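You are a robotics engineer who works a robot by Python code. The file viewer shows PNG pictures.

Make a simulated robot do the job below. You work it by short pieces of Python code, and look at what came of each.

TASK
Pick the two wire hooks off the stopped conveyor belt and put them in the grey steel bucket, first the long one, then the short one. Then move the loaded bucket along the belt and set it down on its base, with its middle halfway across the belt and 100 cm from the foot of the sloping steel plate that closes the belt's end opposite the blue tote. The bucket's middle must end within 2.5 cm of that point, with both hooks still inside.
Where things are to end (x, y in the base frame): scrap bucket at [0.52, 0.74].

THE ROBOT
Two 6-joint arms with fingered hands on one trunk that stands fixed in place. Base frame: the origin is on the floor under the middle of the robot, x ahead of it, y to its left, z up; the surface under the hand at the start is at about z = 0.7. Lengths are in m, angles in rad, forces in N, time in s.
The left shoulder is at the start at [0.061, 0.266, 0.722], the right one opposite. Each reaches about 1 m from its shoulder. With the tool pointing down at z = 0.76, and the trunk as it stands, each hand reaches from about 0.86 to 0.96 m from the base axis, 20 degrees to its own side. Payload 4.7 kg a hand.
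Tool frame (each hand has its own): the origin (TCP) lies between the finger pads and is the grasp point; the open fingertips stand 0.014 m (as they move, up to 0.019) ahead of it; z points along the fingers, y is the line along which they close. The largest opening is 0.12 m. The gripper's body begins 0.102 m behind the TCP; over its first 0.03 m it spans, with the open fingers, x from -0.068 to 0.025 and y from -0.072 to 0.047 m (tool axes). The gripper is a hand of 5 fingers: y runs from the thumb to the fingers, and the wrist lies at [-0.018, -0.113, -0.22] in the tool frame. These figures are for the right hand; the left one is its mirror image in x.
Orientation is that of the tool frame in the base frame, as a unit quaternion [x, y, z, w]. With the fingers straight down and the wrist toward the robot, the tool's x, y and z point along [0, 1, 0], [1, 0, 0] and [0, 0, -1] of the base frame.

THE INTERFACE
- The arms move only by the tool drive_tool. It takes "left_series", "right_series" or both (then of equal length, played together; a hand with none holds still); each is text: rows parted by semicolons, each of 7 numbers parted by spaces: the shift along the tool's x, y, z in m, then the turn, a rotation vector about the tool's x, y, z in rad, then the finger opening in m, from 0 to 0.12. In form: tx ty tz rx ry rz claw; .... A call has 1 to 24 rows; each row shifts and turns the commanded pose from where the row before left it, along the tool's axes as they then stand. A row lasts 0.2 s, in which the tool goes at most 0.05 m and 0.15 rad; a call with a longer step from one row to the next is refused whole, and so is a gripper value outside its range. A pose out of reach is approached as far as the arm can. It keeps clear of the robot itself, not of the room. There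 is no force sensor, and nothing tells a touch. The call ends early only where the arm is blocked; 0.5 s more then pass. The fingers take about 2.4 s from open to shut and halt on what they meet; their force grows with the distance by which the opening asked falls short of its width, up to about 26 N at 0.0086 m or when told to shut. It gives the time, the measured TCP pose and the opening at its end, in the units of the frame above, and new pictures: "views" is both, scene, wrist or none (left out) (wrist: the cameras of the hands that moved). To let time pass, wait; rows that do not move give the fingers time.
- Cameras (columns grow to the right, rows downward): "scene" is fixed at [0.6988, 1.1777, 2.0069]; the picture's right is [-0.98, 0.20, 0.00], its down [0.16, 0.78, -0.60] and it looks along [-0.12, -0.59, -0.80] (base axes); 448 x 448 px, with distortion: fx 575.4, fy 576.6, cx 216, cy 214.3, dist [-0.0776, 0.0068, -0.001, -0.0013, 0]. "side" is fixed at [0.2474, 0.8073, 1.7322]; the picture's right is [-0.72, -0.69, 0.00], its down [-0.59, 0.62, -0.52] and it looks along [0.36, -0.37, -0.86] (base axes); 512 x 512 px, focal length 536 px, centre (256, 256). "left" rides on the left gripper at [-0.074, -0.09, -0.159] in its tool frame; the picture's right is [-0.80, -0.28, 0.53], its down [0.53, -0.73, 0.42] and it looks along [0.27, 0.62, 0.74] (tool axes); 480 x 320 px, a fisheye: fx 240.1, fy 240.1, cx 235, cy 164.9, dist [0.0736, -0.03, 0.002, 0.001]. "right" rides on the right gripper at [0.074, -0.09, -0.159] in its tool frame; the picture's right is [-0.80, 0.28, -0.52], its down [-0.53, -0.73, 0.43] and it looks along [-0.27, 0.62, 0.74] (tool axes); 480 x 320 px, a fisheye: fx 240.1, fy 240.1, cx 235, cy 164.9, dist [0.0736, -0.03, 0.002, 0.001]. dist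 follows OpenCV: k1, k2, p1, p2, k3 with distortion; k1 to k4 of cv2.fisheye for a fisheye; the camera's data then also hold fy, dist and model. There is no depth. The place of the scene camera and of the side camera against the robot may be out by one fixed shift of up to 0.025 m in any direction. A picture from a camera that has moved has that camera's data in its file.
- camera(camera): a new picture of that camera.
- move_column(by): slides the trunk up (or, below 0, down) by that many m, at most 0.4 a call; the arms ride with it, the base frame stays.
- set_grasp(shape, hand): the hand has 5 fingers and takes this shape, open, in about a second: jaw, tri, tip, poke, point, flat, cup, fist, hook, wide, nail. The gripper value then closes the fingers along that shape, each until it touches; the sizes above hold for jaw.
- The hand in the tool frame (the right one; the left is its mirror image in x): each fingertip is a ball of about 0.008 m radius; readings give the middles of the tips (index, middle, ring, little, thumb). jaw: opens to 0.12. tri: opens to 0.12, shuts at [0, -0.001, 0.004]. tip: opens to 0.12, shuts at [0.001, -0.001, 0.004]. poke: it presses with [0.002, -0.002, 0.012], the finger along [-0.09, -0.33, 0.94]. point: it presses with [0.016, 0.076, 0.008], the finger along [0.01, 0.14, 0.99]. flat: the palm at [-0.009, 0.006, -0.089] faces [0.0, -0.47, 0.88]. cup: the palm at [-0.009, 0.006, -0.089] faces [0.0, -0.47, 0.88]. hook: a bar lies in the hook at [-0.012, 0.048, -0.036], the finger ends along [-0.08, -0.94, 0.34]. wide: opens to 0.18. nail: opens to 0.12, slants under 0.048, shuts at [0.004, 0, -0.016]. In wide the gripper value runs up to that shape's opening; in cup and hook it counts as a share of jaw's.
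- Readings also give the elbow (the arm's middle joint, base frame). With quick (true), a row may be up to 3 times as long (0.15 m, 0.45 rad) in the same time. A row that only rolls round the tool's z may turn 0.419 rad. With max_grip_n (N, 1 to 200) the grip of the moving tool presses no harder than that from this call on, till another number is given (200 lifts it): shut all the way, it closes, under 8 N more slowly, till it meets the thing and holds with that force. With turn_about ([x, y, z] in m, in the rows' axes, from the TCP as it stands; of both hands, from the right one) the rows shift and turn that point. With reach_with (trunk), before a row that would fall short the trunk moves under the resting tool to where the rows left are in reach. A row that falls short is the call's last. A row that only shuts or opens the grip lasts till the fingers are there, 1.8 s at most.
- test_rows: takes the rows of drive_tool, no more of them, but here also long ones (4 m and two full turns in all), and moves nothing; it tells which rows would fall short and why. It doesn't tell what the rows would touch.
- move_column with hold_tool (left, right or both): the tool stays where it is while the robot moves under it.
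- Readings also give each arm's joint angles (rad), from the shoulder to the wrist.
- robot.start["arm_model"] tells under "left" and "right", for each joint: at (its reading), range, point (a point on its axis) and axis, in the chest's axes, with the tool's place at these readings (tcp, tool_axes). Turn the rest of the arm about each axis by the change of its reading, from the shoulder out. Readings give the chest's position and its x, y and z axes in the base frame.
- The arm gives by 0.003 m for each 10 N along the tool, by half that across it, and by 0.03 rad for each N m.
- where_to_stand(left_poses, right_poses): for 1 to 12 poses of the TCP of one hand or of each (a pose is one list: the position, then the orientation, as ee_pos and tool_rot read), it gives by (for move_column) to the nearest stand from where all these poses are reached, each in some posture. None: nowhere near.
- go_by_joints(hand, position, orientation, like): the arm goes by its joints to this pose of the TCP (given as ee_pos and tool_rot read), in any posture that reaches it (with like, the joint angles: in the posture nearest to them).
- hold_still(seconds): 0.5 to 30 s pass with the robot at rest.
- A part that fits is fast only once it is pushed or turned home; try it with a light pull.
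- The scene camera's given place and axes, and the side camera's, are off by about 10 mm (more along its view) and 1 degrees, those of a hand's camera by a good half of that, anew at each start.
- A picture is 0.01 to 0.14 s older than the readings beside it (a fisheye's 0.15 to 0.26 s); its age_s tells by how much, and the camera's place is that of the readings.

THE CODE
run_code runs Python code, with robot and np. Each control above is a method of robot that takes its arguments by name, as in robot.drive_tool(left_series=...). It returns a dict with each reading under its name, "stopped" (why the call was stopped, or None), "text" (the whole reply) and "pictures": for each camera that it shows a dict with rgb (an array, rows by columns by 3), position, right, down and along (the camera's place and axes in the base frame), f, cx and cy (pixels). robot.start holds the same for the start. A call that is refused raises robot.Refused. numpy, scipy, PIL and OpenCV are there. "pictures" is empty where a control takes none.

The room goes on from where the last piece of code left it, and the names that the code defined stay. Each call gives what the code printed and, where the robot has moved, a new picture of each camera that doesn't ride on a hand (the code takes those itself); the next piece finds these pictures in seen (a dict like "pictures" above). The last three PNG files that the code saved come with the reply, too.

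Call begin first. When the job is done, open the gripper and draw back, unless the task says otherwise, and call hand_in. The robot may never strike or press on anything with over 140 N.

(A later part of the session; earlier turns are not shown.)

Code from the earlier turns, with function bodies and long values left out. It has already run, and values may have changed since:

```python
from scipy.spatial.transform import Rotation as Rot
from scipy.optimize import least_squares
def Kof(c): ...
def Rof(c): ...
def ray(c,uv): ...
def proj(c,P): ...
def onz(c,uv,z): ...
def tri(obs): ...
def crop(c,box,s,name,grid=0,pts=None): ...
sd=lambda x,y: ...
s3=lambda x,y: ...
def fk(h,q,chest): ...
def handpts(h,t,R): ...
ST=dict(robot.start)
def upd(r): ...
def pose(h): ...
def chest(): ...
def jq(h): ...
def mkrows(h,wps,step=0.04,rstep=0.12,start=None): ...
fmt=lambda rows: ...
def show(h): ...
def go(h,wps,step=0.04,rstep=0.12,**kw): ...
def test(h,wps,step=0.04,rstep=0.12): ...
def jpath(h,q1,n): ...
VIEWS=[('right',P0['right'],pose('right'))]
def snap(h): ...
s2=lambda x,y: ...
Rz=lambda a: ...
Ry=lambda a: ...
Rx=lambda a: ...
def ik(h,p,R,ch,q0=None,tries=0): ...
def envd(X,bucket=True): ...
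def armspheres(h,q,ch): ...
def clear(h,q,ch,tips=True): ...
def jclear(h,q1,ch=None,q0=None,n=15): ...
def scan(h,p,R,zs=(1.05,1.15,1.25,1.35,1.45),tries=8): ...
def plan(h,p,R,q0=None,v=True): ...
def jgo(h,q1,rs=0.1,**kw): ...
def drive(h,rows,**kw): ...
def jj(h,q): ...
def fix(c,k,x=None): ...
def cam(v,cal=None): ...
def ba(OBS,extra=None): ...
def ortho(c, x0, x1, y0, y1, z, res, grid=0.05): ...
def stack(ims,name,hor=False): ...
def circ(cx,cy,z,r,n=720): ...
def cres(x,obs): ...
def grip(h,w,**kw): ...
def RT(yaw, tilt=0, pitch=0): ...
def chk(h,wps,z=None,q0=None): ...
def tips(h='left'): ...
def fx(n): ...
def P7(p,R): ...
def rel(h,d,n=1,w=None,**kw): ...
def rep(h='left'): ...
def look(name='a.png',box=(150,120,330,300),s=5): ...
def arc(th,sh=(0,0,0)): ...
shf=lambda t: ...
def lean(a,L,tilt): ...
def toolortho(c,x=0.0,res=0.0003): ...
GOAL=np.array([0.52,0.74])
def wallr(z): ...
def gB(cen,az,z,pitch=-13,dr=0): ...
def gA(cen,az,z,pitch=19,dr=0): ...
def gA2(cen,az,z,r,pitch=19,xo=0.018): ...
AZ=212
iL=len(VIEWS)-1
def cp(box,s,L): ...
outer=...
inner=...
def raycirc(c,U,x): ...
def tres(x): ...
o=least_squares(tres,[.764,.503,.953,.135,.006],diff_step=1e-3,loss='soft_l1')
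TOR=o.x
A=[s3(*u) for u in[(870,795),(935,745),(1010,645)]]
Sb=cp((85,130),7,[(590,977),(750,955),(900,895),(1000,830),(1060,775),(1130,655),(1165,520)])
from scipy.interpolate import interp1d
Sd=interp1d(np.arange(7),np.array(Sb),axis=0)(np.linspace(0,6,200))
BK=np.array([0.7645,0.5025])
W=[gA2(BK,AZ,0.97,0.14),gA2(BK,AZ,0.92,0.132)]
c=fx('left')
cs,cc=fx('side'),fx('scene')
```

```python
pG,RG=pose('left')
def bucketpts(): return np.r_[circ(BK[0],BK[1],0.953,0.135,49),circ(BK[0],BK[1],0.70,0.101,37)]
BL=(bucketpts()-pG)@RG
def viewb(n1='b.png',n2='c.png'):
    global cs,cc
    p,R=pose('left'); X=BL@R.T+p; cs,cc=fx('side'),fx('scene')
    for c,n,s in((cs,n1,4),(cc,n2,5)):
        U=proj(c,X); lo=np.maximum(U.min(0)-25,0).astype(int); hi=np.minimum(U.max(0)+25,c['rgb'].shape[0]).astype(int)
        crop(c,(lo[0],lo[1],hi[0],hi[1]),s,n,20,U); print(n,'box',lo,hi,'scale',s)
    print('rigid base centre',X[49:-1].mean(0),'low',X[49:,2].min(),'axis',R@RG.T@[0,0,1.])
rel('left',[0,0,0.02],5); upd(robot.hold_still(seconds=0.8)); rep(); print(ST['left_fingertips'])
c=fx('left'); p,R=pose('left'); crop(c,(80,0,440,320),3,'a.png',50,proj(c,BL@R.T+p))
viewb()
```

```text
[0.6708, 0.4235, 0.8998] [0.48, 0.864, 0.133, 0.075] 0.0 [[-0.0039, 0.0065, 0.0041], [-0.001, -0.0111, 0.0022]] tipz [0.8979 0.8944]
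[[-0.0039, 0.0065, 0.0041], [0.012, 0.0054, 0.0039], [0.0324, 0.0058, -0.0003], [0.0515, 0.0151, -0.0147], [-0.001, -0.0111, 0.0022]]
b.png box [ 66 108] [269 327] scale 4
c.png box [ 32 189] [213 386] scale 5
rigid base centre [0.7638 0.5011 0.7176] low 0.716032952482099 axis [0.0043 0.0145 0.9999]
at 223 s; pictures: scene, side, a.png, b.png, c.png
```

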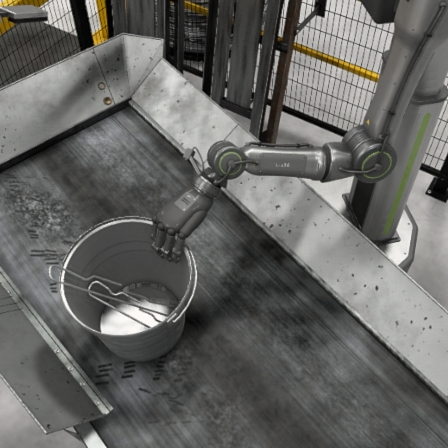

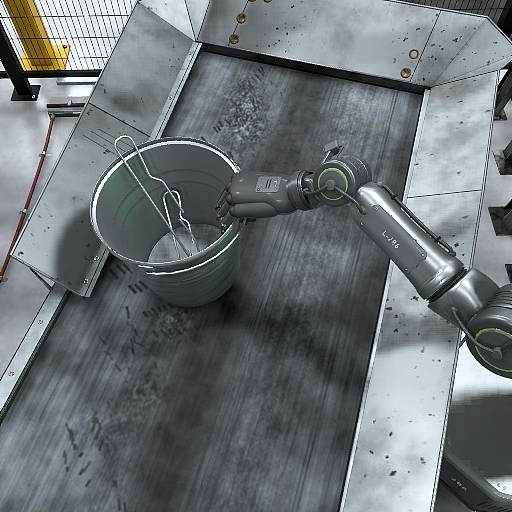

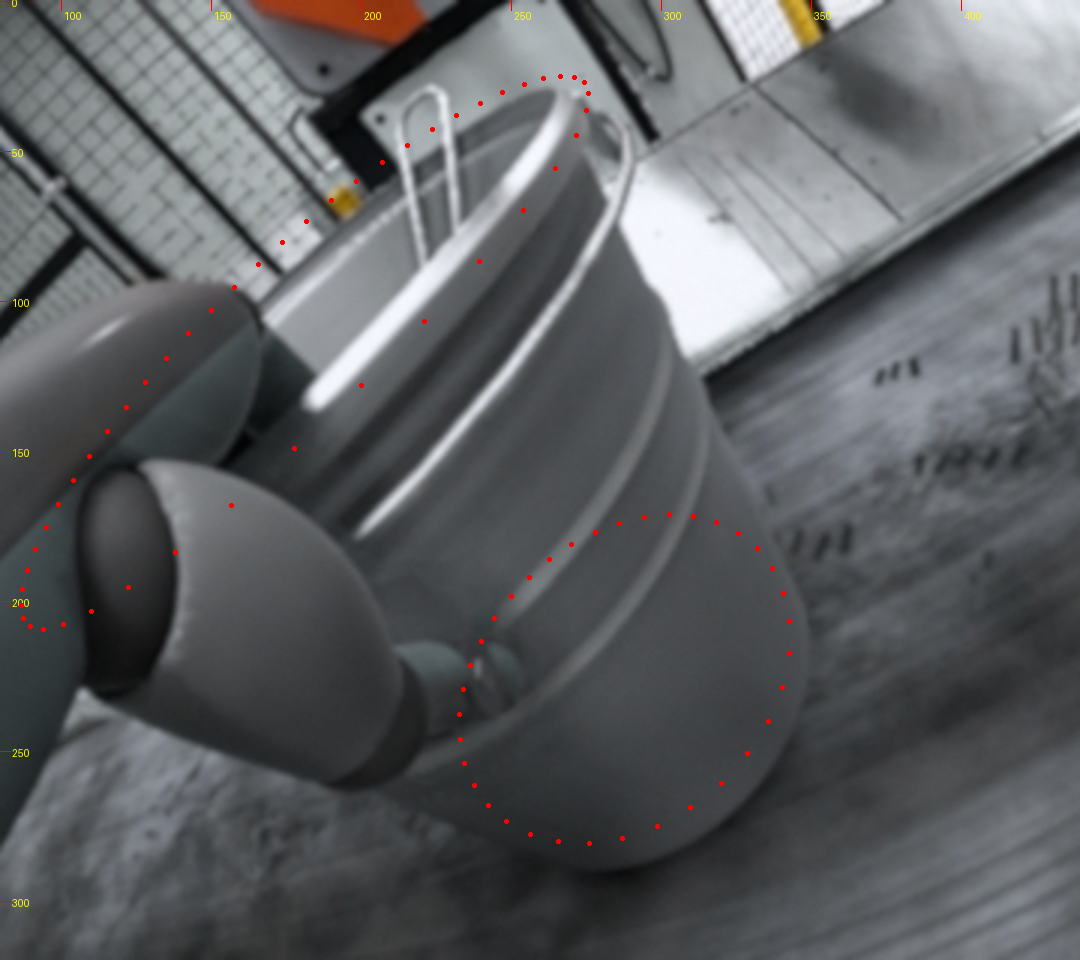

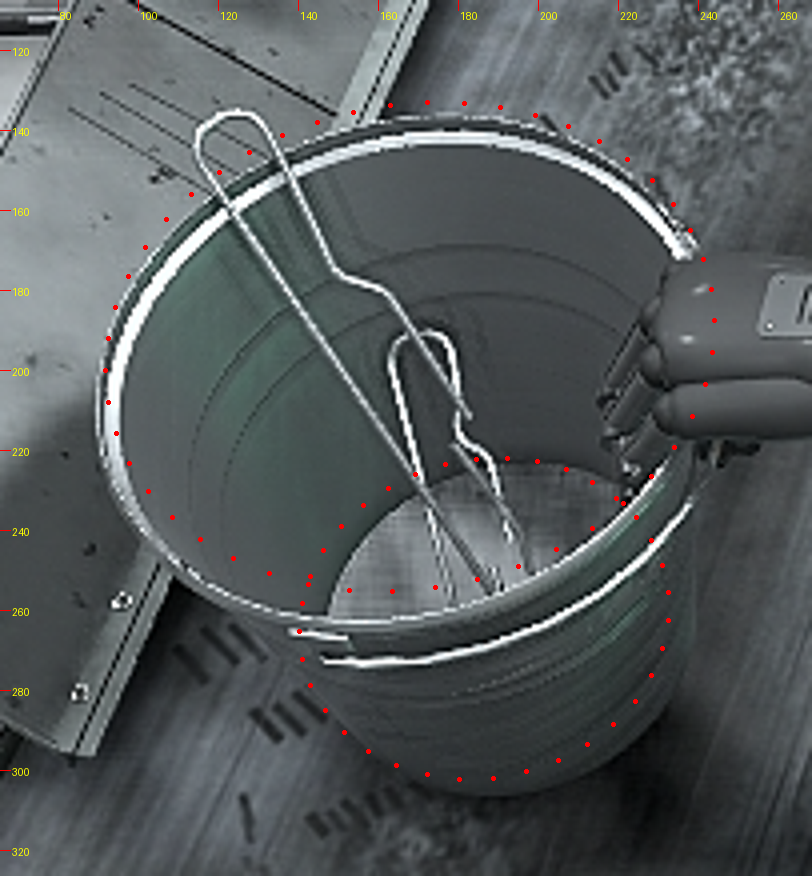

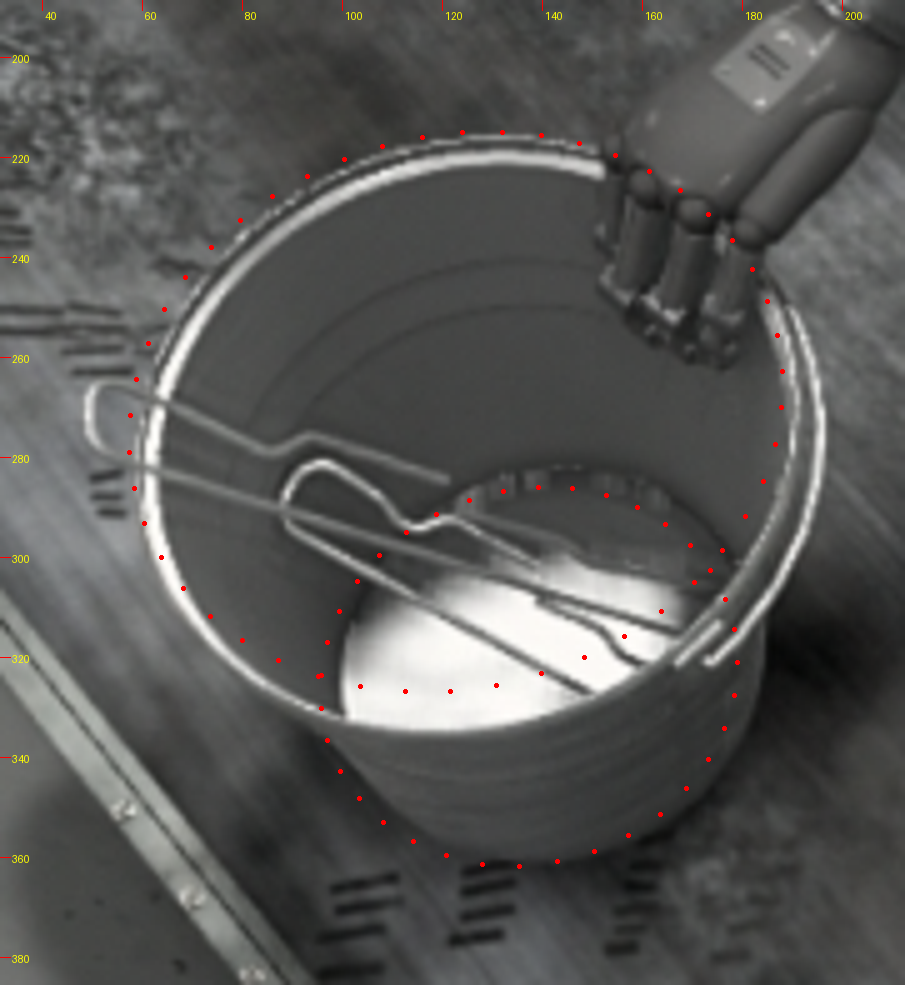

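```python
from scipy.ndimage import gaussian_filter, map_coordinates, grey_opening
from scipy.optimize import minimize
def ridge(c,sg):
    g=c['rgb'].astype(float).mean(2); t=np.minimum(g-grey_opening(g,size=(7,7)),60); return gaussian_filter(t,sg)
def rimpts(x,r=0.1315,n=120):
    Rb=Rot.from_rotvec([x[3],x[4],0]).as_matrix(); return circ(0,0,0,r,n)@Rb.T+x[:3],Rb
def track(cams,x0,starts=6,v=True):
    best=None; rng=np.random.default_rng(0)
    Rg={sg:[ridge(c,sg) for c in cams] for sg in(2.0,0.8)}
    for k in range(starts):
        x=np.array(x0,float)+(k>0)*rng.normal(0,1,5)*[.008,.008,.008,.05,.05]
        for sg in(2.0,0.8):
            def f(y):
                X,_=rimpts(y*[.01,.01,.01,.08,.08]+x); s=0
                for c,I in zip(cams,Rg[sg]):
                    U=proj(c,X); s+=map_coordinates(I,[U[:,1],U[:,0]],order=1).mean()
                return -s
            o=minimize(f,np.zeros(5),method='Nelder-Mead',options=dict(initial_simplex=np.r_[np.zeros((1,5)),np.eye(5)*sg*.3],xatol=.01,fatol=.005,maxfev=400))
            x=o.x*[.01,.01,.01,.08,.08]+x
        if best is None or o.fun<best[0]: best=(o.fun,x)
    x=best[1]; _,Rb=rimpts(x); axn=Rb[:,2]; bc=x[:3]-axn*HB; low=bc[2]-0.101*np.hypot(*axn[:2])
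    if v: print('score %.1f'%-best[0],'rim',x[:3],'tilt %.1f toward az %.0f'%(np.degrees(np.arccos(axn[2])),np.degrees(np.arctan2(axn[1],axn[0]))),'base',bc,'lowest %.3f'%low)
    return x
HB=0.254
x=track([cam('S'),cam('C')],[.764,.503,.953,0,0]); X0=x
xb=track([cs,cc],[.77,.51,.96,-.04,.07])
```

```text
score 78.5 rim [0.7638 0.5044 0.9506] tilt 0.3 toward az 17 base [0.7624 0.5039 0.6966] lowest 0.696
score 78.9 rim [0.7612 0.516  0.9593] tilt 6.1 toward az 64 base [0.7494 0.4916 0.7068] lowest 0.696
at 223 s; pictures: none, as the robot has not moved
```

```python
HB=0.2506
def turn(h,rv,d=(0,0,0),n=5):
    p,R=pose(h); rows=mkrows(h,[(p+np.array(d)*(k+1)/n,Rot.from_rotvec(np.array(rv)*(k+1)/n).as_matrix()@R) for k in range(n)])
    r=upd(robot.drive_tool(**{h+'_series':fmt(rows)}))
    extra=[l for l in r['text'].split('\n') if not l.startswith(('t:','left','right','trunk travel','chest '))]
    if extra or r['stopped']: print('MSG',extra,r['stopped'])
def follow():
    global xb,cs,cc,pP,RP
    p,R=pose('left'); dR=R@RP.T; _,Rb=rimpts(xb); axn=dR@Rb[:,2]
    g=np.r_[p+dR@(xb[:3]-pP),-axn[1],axn[0]]
    cs,cc=fx('side'),fx('scene'); xb=track([cs,cc],g); pP,RP=p,R
    print('   rim in tool',R.T@(xb[:3]-p),'axis in tool',R.T@rimpts(xb)[1][:,2])
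    ims=[]
    for c in(cs,cc):
        X,Rb=rimpts(xb,n=49); U=proj(c,np.r_[X,circ(0,0,-HB,0.101,37)@Rb.T+xb[:3]]); m=U.mean(0).astype(int)
        ims.append(crop(c,(m[0]-110,m[1]-130,m[0]+110,m[1]+110),3,'t.png',20,U))
    stack(ims,'b.png',True)
pP,RP=pose('left')
print('   rim in tool',RP.T@(xb[:3]-pP),'axis in tool',RP.T@rimpts(xb)[1][:,2], 'at grasp',RG.T@(X0[:3]-pG),RG.T@[0,0,1.])
turn('left',[-xb[3],-xb[4],0],[0,0,0.003],6); upd(robot.hold_still(seconds=0.8)); rep(); print(ST['left_fingertips'])
follow()
c=fx('left'); crop(c,(80,0,440,320),2,'a.png',50)
```

```text
rim in tool [ 0.0307  0.1377 -0.0189] axis in tool [ 0.0552  0.386  -0.9208] at grasp [ 0.0211  0.1381 -0.028 ] [ 0.0081  0.3125 -0.9499]
[0.6702, 0.4228, 0.9023] [0.476, 0.856, 0.186, 0.074] 0.0 [[-0.004, 0.0059, 0.0038], [-0.001, -0.0116, 0.004]] tipz [0.9009 0.8941]
[[-0.004, 0.0059, 0.0038], [0.0131, 0.0049, 0.0038], [0.0331, 0.006, -0.0002], [0.0506, 0.0145, -0.0156], [-0.001, -0.0116, 0.004]]
score 79.0 rim [0.7595 0.5103 0.9691] tilt 2.2 toward az 21 base [0.7506 0.5069 0.7186] lowest 0.715
   rim in tool [ 0.0293  0.1381 -0.0126] axis in tool [ 0.0426  0.4231 -0.9051]
at 225 s; pictures: scene, side, t.png, b.png, a.png
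```

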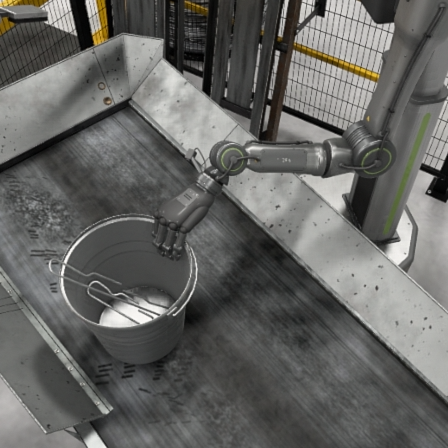

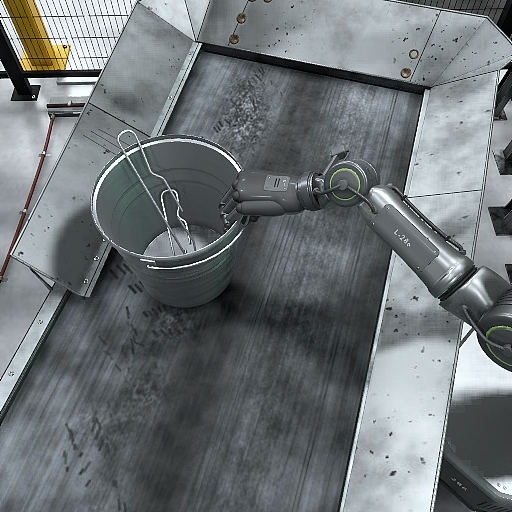

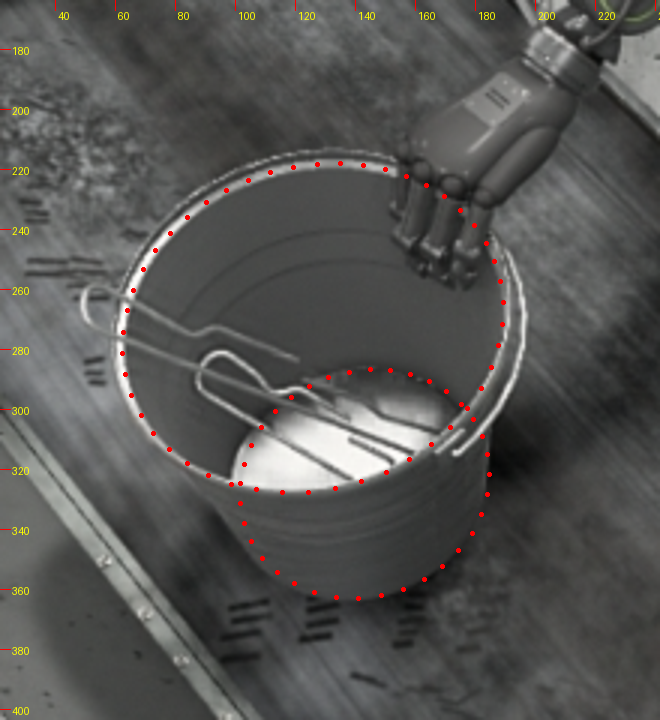

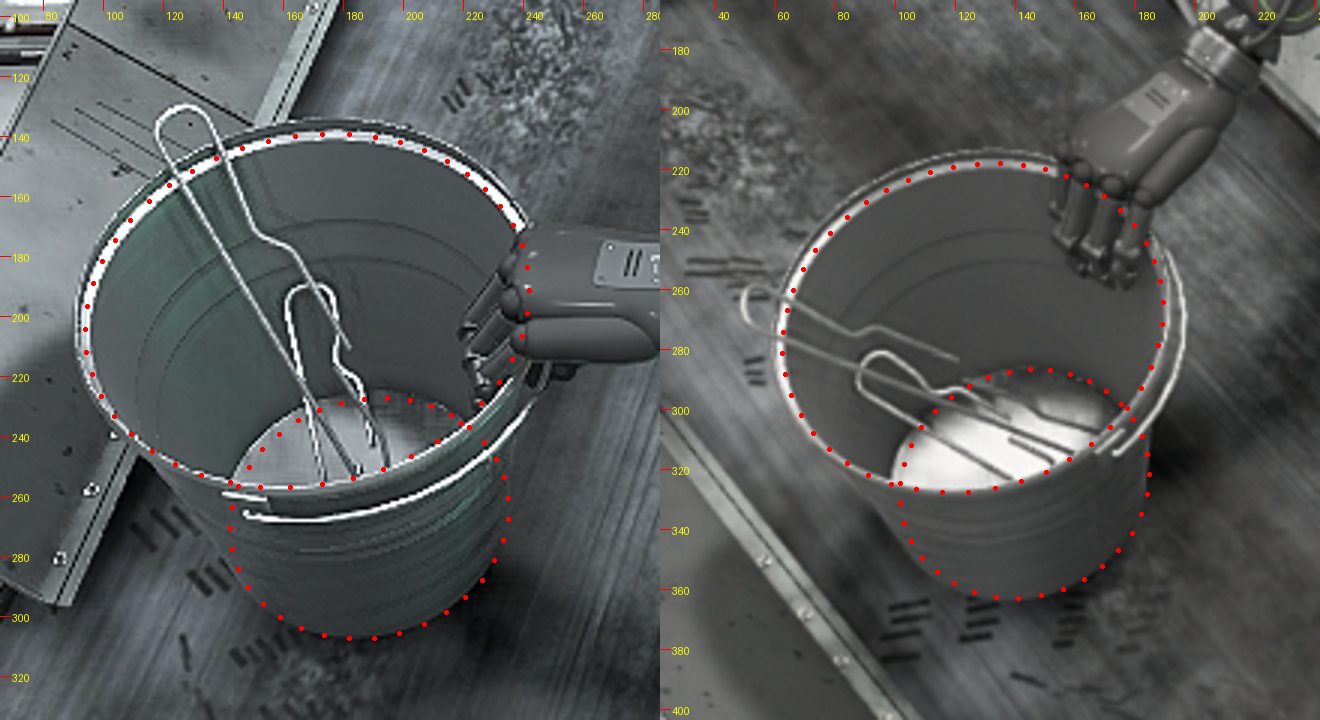

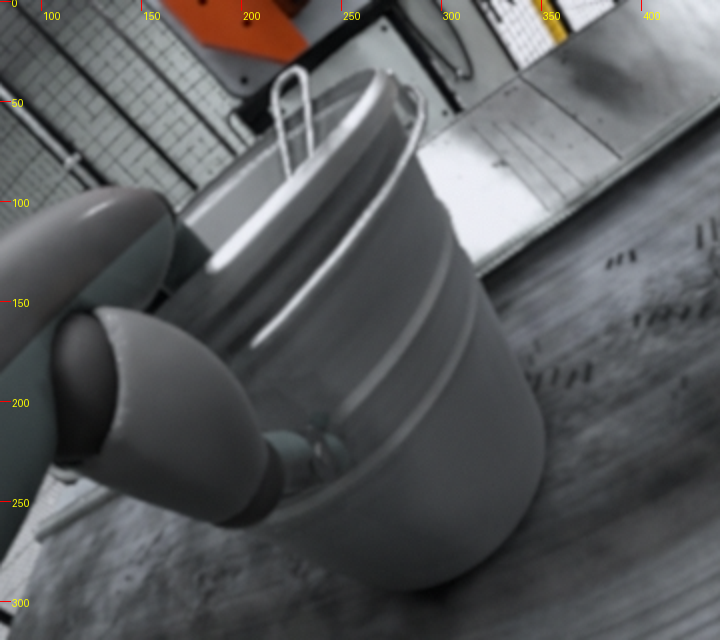

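```python
p,R=pose('left'); dRl=Rot.from_rotvec([-xb[3],-xb[4],0]).as_matrix()
def carry(s,yaw=0,z=0.7215):
    D=Rz(yaw*s)@dRl; cen=xb[:2]+(GOAL-xb[:2])*s
    return np.r_[cen,z+HB]-D@(xb[:3]-p),D@R
for yaw in(0,8):
    chk('left',[carry(s,yaw) for s in(0.1,0.3,0.5,0.75,1)]+[carry(1,yaw,0.695)])
Wc=[carry(s,6) for s in(0.1,0.3,0.5,0.75,1)]
test('left',Wc)
go('left',Wc[:3],step=0.008,rstep=0.02); upd(robot.hold_still(seconds=0.5)); rep(); follow()
```

```text
[0.6487 0.4467 0.9011] e 0.000 [ 0.09  0.22  0.    1.65 -0.51 -0.9   0.8 ] {'bucket': -0.009}
[0.6008 0.4926 0.9011] e 0.000 [-0.02  0.32  0.    1.74 -0.42 -0.88  0.82] {'bucket': 0.018}
[0.5529 0.5386 0.9011] e 0.000 [-0.13  0.44  0.    1.8  -0.35 -0.85  0.89] {'bucket': 0.065}
[0.493  0.596  0.9011] e 0.000 [-0.26  0.59  0.    1.82 -0.31 -0.77  1.02] {}
[0.4331 0.6534 0.9011] e 0.000 [-0.4   0.74  0.    1.8  -0.32 -0.65  1.21] {}
[0.4331 0.6534 0.8746] e 0.000 [-0.38  0.69  0.    1.73 -0.37 -0.59  1.22] {}
[0.6499 0.4455 0.9011] e 0.000 [ 0.1   0.21  0.    1.65 -0.53 -0.91  0.81] {'bucket': -0.01}
[0.6045 0.4891 0.9011] e 0.000 [ 0.    0.3   0.    1.73 -0.47 -0.92  0.85] {'bucket': 0.015}
[0.5591 0.5327 0.9011] e 0.000 [-0.1   0.39  0.    1.79 -0.43 -0.91  0.92] {'bucket': 0.058}
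[0.5025 0.5874 0.9011] e 0.000 [-0.22  0.52  0.    1.83 -0.39 -0.89  1.05] {}
[0.446  0.6422 0.9011] e 0.000 [-0.34  0.66  0.    1.83 -0.37 -0.83  1.21] {}
[0.446  0.6422 0.8746] e 0.000 [-0.32  0.61  0.    1.76 -0.43 -0.77  1.23] {}
9 every row is in reach
left fingertips at the last pose, as now bent (base frame): [[0.453, 0.648, 0.903], [0.441, 0.661, 0.903], [0.429, 0.676, 0.908], [0.419, 0.69, 0.926], [0.438, 0.641, 0.895]]
MSG ["left joints allow a turn about the tool's z of: [3.316, -1.92]"]
t 230.8 left [0.5584, 0.5361, 0.9049] [0.453, 0.862, 0.211, 0.081] w 0.0 q [-0.098, 0.407, 0.0, 1.794, -0.422, -0.89, 0.909] chestz 1.4415 stopped None
[0.5584, 0.5362, 0.905] [0.453, 0.862, 0.211, 0.081] 0.0 [[-0.0076, 0.0059, 0.0044], [0.0003, -0.0138, 0.0039]] tipz [0.9032 0.8955]
score 82.2 rim [0.6407 0.6251 0.9757] tilt 0.7 toward az -42 base [0.6384 0.627  0.7251] lowest 0.724
   rim in tool [ 0.0287  0.1369 -0.0104] axis in tool [ 0.04    0.4401 -0.897 ]
at 231 s; pictures: scene, side, t.png, b.png
```

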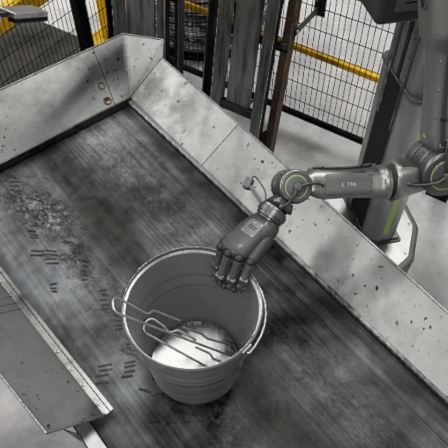

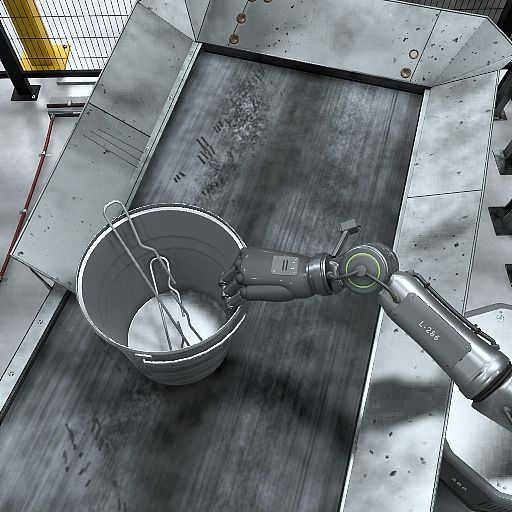

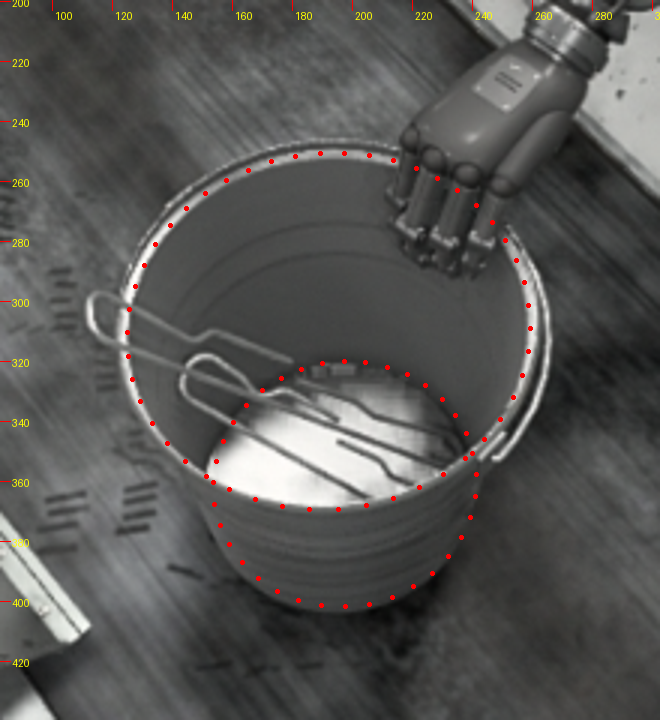

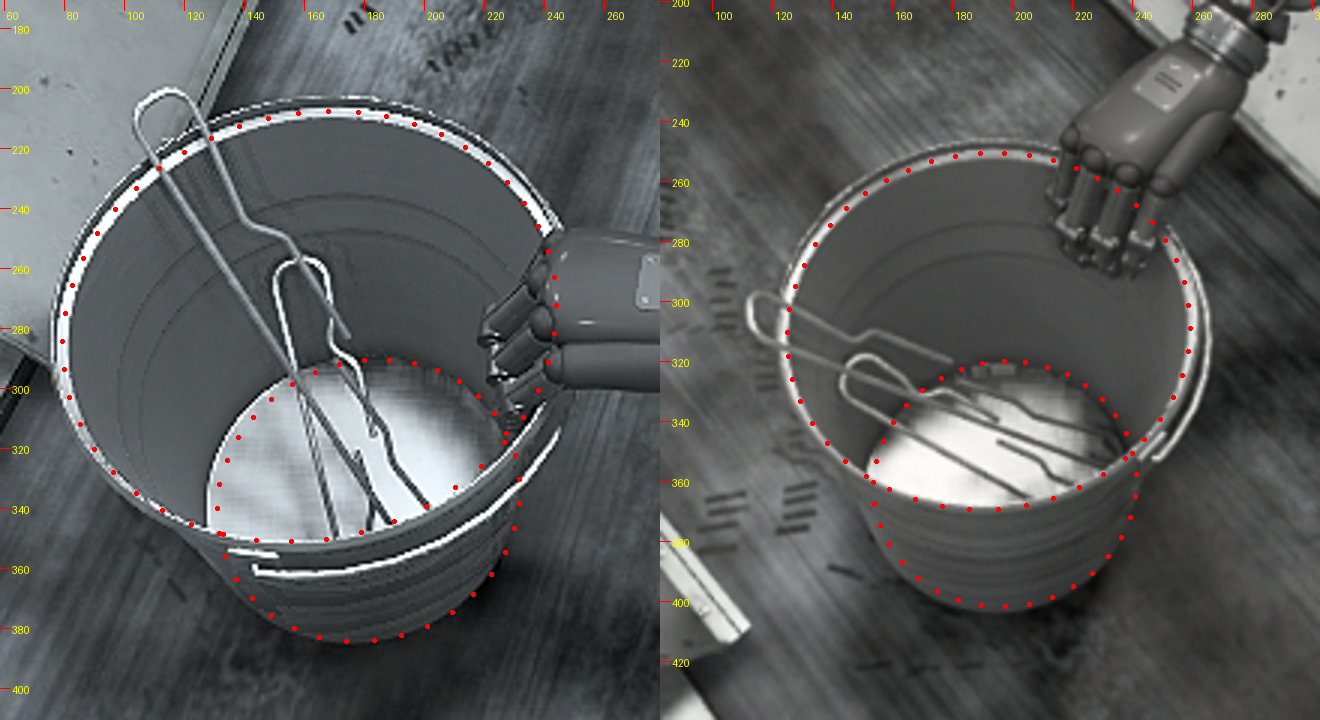

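```python
p,R=pose('left'); dRl=Rot.from_rotvec([-xb[3]*.5,-xb[4]*.5,0]).as_matrix()
Wc=[carry(0.5,3,0.722),carry(0.9,3,0.72),carry(1,3,0.712)]
go('left',Wc,step=0.008,rstep=0.02); upd(robot.hold_still(seconds=0.6)); rep(); follow()
```

```text
MSG ["left joints allow a turn about the tool's z of: [0.698, -2.269]"]
t 236.2 left [0.444, 0.6463, 0.8889] [0.431, 0.873, 0.215, 0.081] w 0.0 q [-0.346, 0.651, 0.0, 1.789, -0.417, -0.744, 1.234] chestz 1.4419 stopped None
[0.4442, 0.6465, 0.8888] [0.431, 0.873, 0.215, 0.081] 0.0 [[-0.0076, 0.0059, 0.0044], [0.0001, -0.0144, 0.0039]] tipz [0.8872 0.8789]
score 86.6 rim [0.5197 0.7375 0.9614] tilt 2.1 toward az 161 base [0.5284 0.7344 0.7109] lowest 0.707
   rim in tool [ 0.0283  0.1352 -0.0125] axis in tool [ 0.0748  0.4263 -0.9015]
at 237 s; pictures: scene, side, t.png, b.png
```

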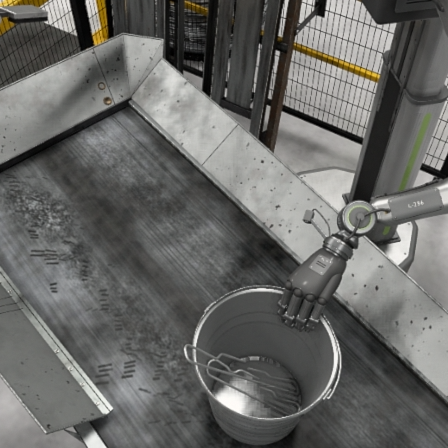

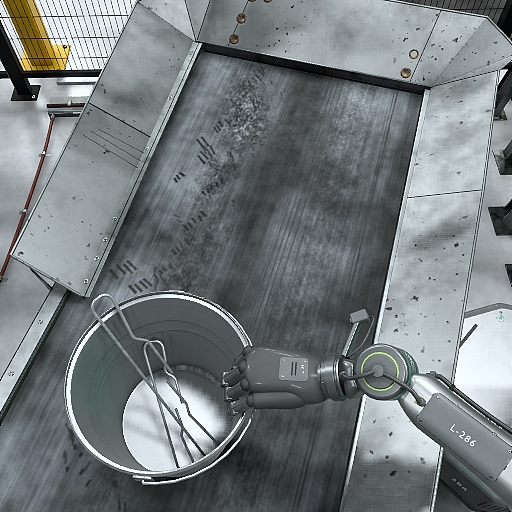

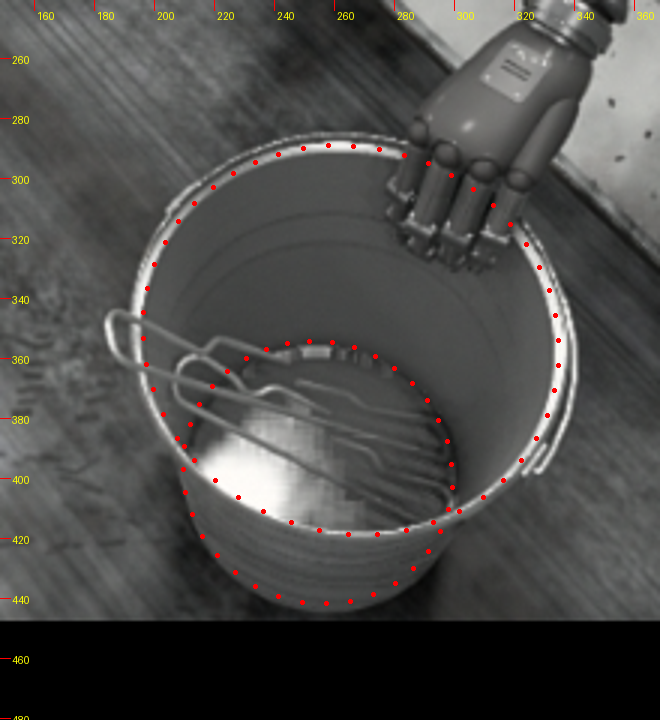

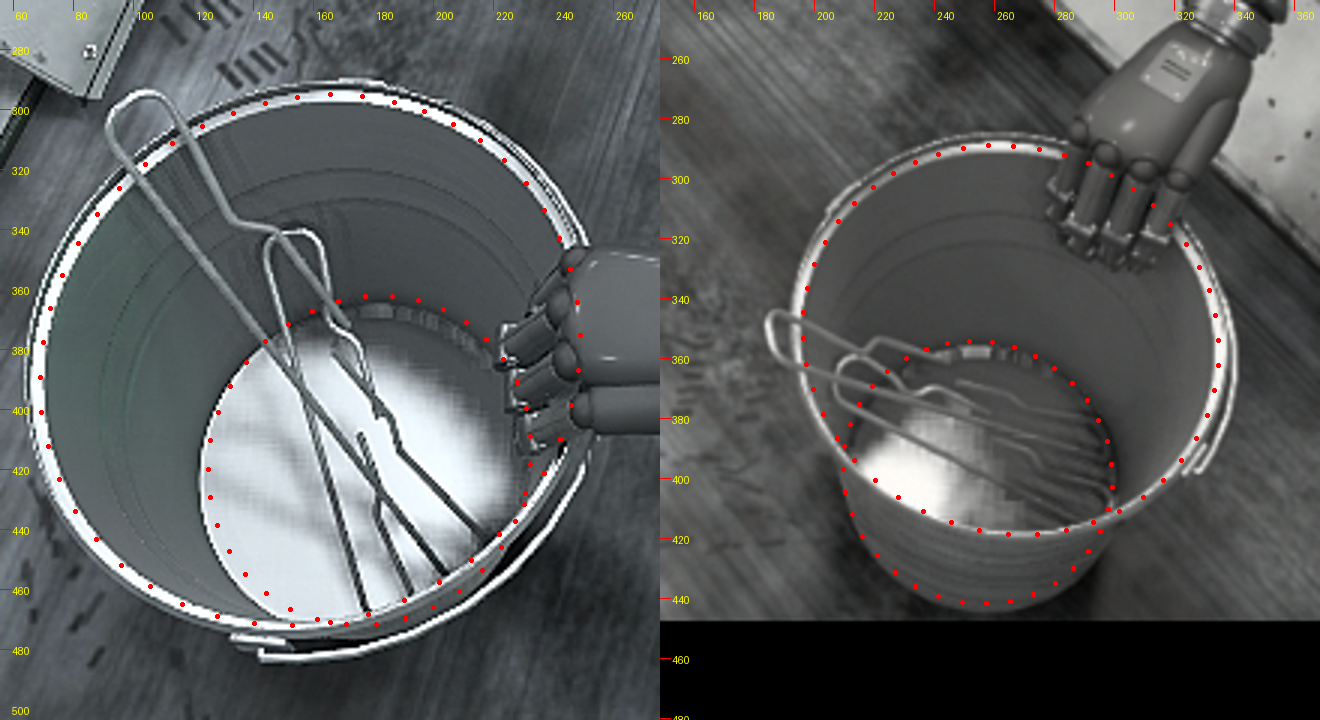

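```python
rel('left',[-0.001,0.001,-0.008],4); upd(robot.hold_still(seconds=0.4)); rep()
rel('left',[0,0,-0.004],3); upd(robot.hold_still(seconds=0.6)); rep(); follow()
```

```text
Traceback (most recent call last):
  File "code69", line 2, in <module>
    rel('left',[-0.001,0.001,-0.008],4); upd(robot.hold_still(seconds=0.4)); rep()
                                             ~~~~~~~~~~~~~~~~^^^^^^^^^^^^^
Refused: 0.4 is not a number from 0.5 to 30
at 238 s; pictures: scene, side
```

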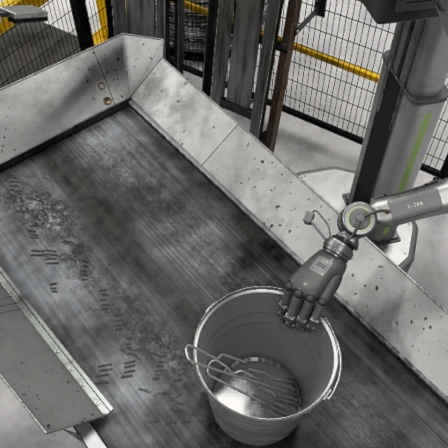

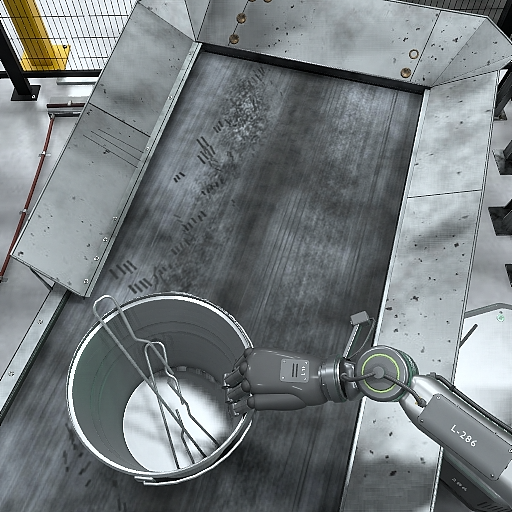

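```python
rep()
rel('left',[0,0,-0.004],3); upd(robot.hold_still(seconds=0.6)); rep(); follow()
```

```text
[0.4407, 0.646, 0.8846] [0.431, 0.873, 0.216, 0.079] 0.0 [[-0.0076, 0.0059, 0.0044], [0.0001, -0.0144, 0.0039]] tipz [0.8829 0.8747]
[0.4413, 0.6447, 0.8831] [0.431, 0.872, 0.217, 0.078] 0.0 [[-0.0075, 0.0072, 0.0037], [0.0002, -0.0128, 0.0036]] tipz [0.8826 0.8742]
score 86.3 rim [0.5185 0.7357 0.9577] tilt 1.6 toward az -178 base [0.5255 0.7359 0.7072] lowest 0.704
   rim in tool [ 0.0278  0.1373 -0.0133] axis in tool [ 0.0676  0.4254 -0.9025]
at 240 s; pictures: scene, side, t.png, b.png
```

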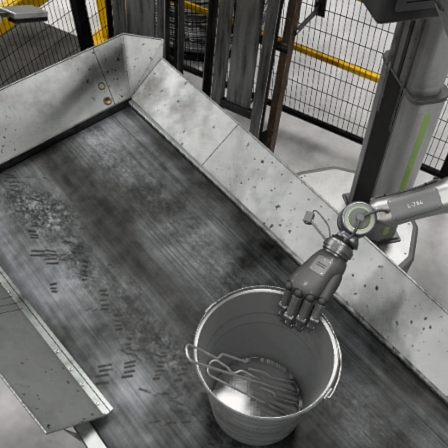

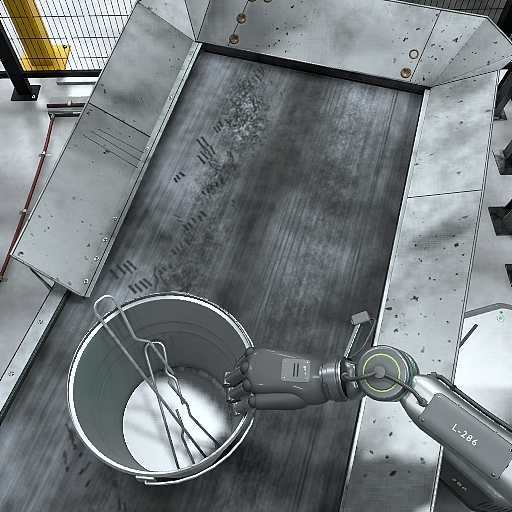

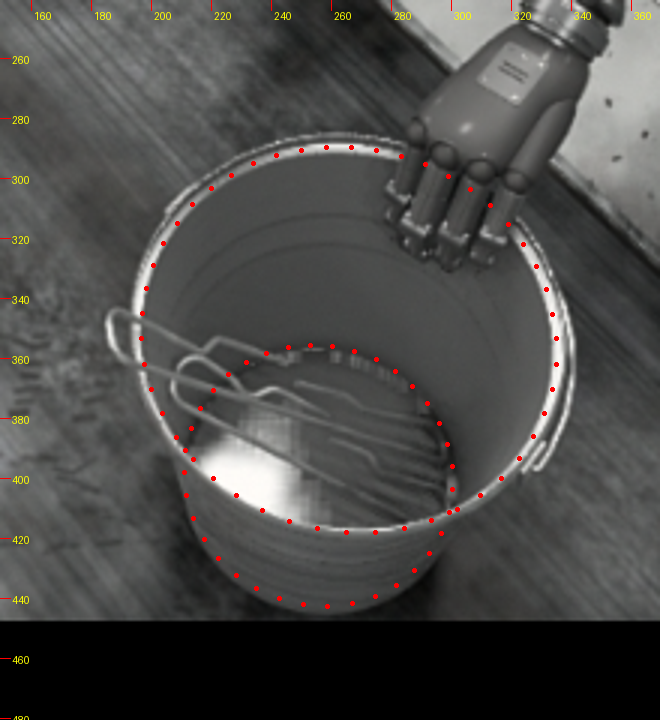

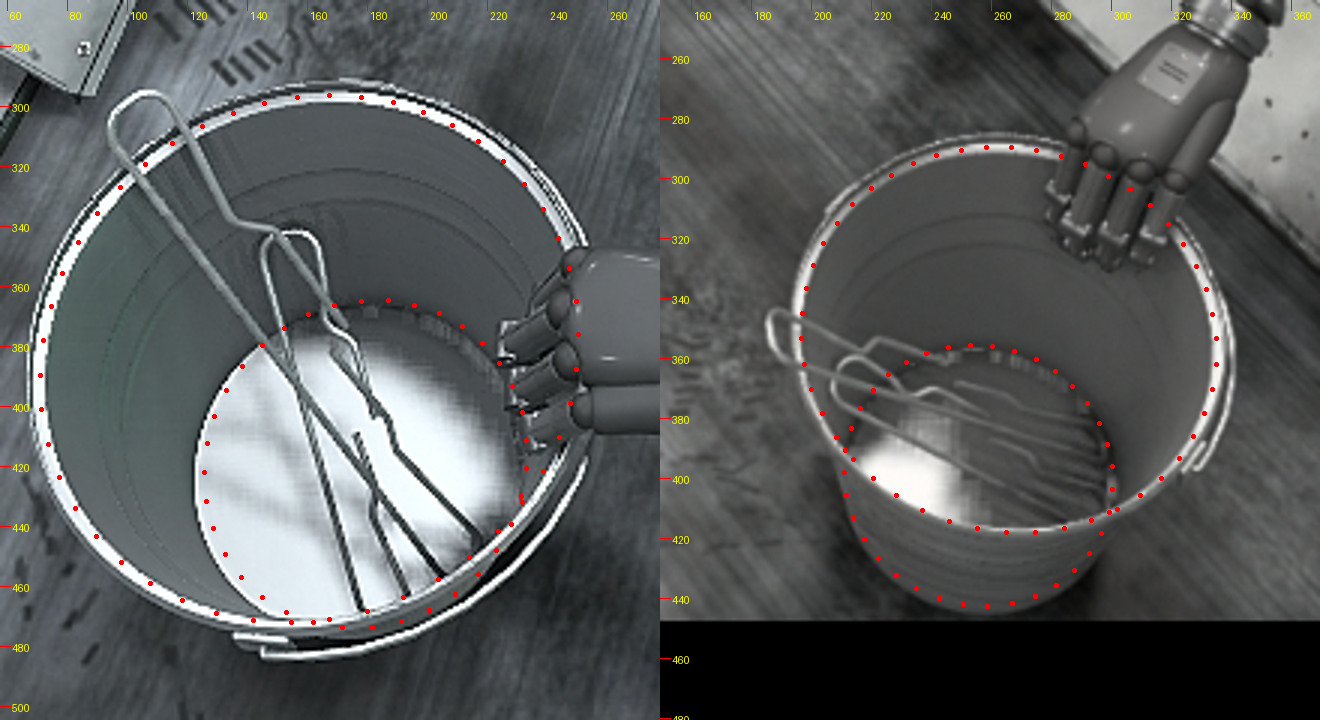

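```python
rel('left',[0,0,-0.0015],2); rep()
rows=[[0,0,0,0,0,0,w] for w in(0.004,0.008,0.012,0.016,0.022,0.03,0.04,0.05,0.06,0.07,0.07,0.07)]
drive('left',rows); upd(robot.hold_still(seconds=0.6)); rep(); follow()
p,R=pose('left'); e=np.r_[p[:2]-xb[:2],0]; e/=np.linalg.norm(e)
W=[(p+e*0.012+[0,0,0.04],R),(p+e*0.02+[0,0,0.10],R),(p+e*0.03+[0,0,0.16],R)]
chk('left',W); test('left',W)
```

```text
[0.4414, 0.6446, 0.8829] [0.43, 0.873, 0.215, 0.078] 0.0 [[-0.0075, 0.0072, 0.0037], [0.0002, -0.0128, 0.0036]] tipz [0.8824 0.874 ]
MSG ["left joints allow a turn about the tool's z of: [0.524, -2.269]"]
t 245.2 left [0.4436, 0.6473, 0.8805] [0.434, 0.872, 0.211, 0.075] w 0.0692 q [-0.335, 0.641, 0.0, 1.756, -0.415, -0.721, 1.216] chestz 1.4425 stopped None
[0.4437, 0.6472, 0.8807] [0.436, 0.872, 0.212, 0.076] 0.0691 [[-0.0066, 0.0437, 0.0046], [-0.0003, -0.0443, 0.0031]] tipz [0.8953 0.8586]
score 87.1 rim [0.5175 0.7456 0.9539] tilt 1.7 toward az 138 base [0.523  0.7406 0.7034] lowest 0.700
   rim in tool [ 0.0368  0.1377 -0.0125] axis in tool [ 0.0815  0.4299 -0.8992]
[0.4365 0.6376 0.9207] e 0.000 [-0.37  0.7   0.    1.89 -0.35 -0.82  1.2 ] {}
[0.4317 0.6312 0.9807] e 0.000 [-0.4   0.81  0.    2.06 -0.26 -0.97  1.22] {}
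[0.4257 0.6232 1.0407] e 0.000 [-0.43  0.96  0.    2.21 -0.18 -1.12  1.29] {}
6 every row is in reach
left fingertips at the last pose, as now bent (base frame): [[0.46, 0.643, 1.051], [0.447, 0.658, 1.051], [0.435, 0.672, 1.056], [0.421, 0.685, 1.072], [0.392, 0.6, 1.014]]
at 246 s; pictures: scene, side, t.png, b.png
```

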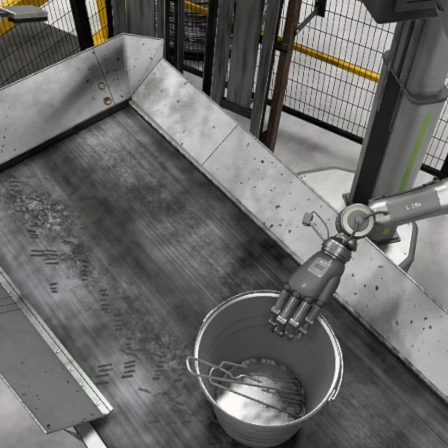

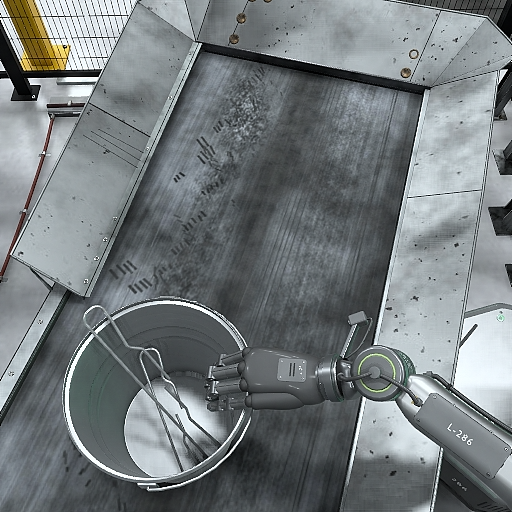

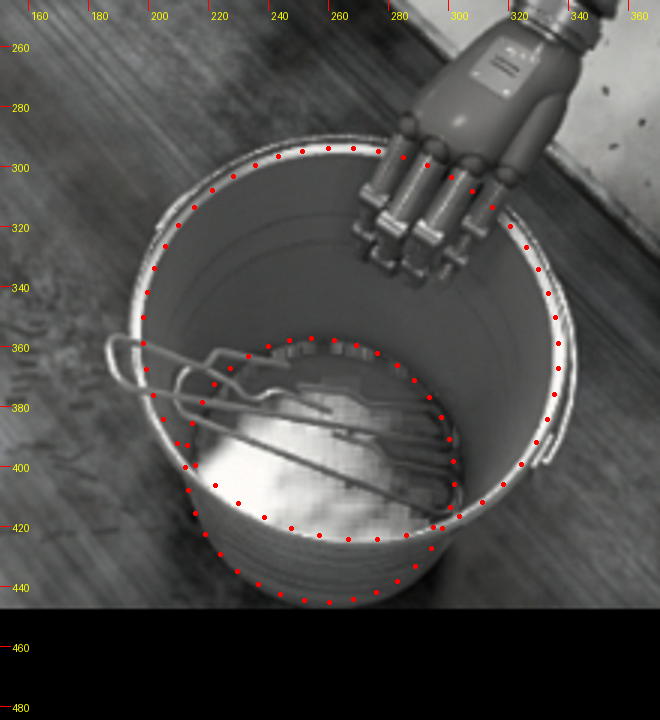

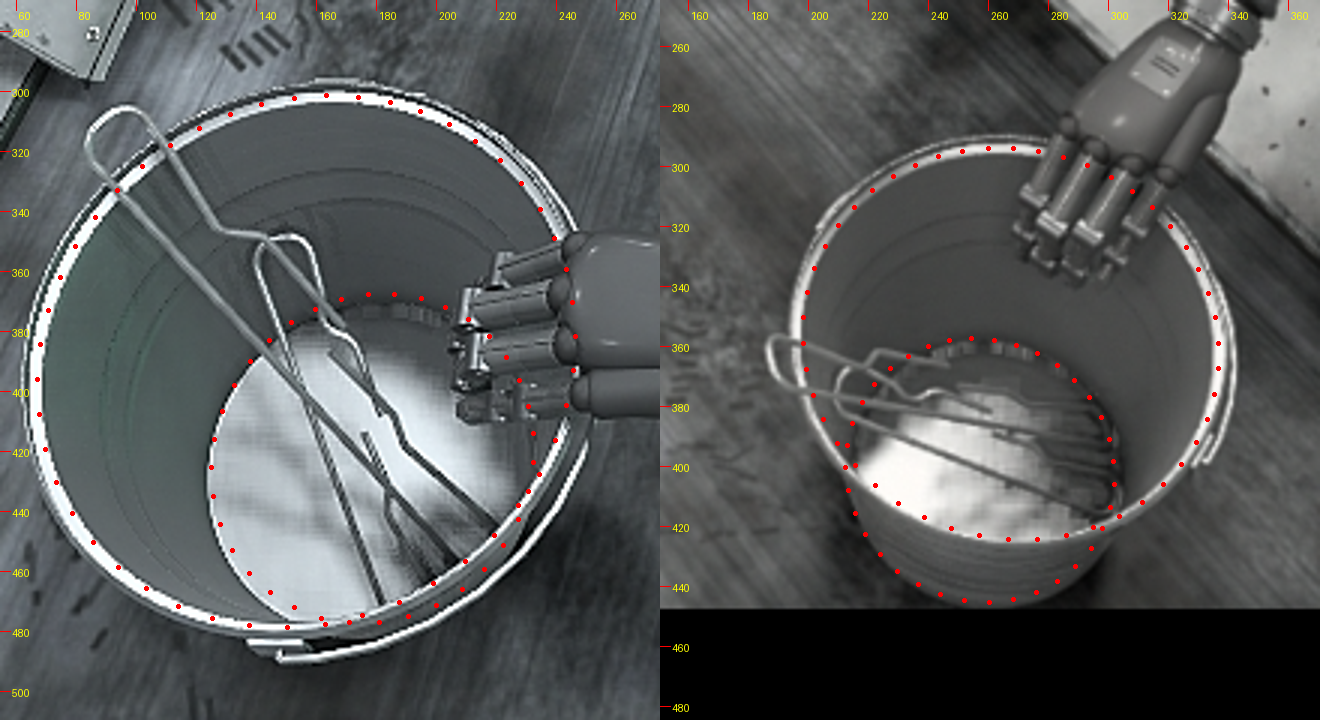

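```python
go('left',W,step=0.012,rstep=0.05)
W2=[([0.46,0.45,1.10],RT(45,0,15))]
chk('left',W2); test('left',W2); go('left',W2,step=0.03,rstep=0.08); grip('left',0.12)
upd(robot.hold_still(seconds=3))
cs,cc=fx('side'),fx('scene'); xb=track([cs,cc],xb)
snap('left'); iL=len(VIEWS)-1
G=np.r_[circ(.52,.74,0.953,0.135,49),circ(.52,.74,0.70,0.101,37)]
crop(cam(iL),(0,0,480,320),3,'a.png',50,proj(cam(iL),G))
crop(cs,(40,280,280,512),4,'b.png',20,proj(cs,G)); crop(cc,(160,260,370,448),5,'c.png',20,proj(cc,G))
```

```text
MSG ["left joints allow a turn about the tool's z of: [1.047, -1.222]"]
t 250.4 left [0.4226, 0.6236, 1.0377] [0.43, 0.874, 0.212, 0.079] w 0.0691 q [-0.44, 0.955, 0.0, 2.217, -0.194, -1.121, 1.304] chestz 1.4425 stopped None
[0.46 0.45 1.1 ] e 0.000 [ 0.03  0.45  0.    2.51 -0.25 -1.91  0.77] {}
5 every row is in reach
left fingertips at the last pose, as now bent (base frame): [[0.496, 0.476, 1.105], [0.481, 0.489, 1.105], [0.467, 0.502, 1.109], [0.451, 0.51, 1.122], [0.43, 0.42, 1.084]]
MSG ["left joints allow a turn about the tool's z of: [2.793, -0.175]"]
t 252.3 left [0.4591, 0.4499, 1.1005] [0.379, 0.916, 0.123, 0.051] w 0.0691 q [0.016, 0.454, 0.0, 2.513, -0.25, -1.902, 0.777] chestz 1.4414 stopped None
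grip 0.12 -> 0.1149 [[-0.0075, 0.0661, 0.0049], [0.0132, 0.0675, 0.0047], [0.0331, 0.069, -0.0003], [0.0504, 0.0672, -0.0224], [-0.0004, -0.0697, 0.0019]] None
score 92.1 rim [0.5168 0.745  0.9543] tilt 1.7 toward az 163 base [0.5237 0.7428 0.7038] lowest 0.701
at 261 s; pictures: scene, side, a.png, b.png, c.png
```

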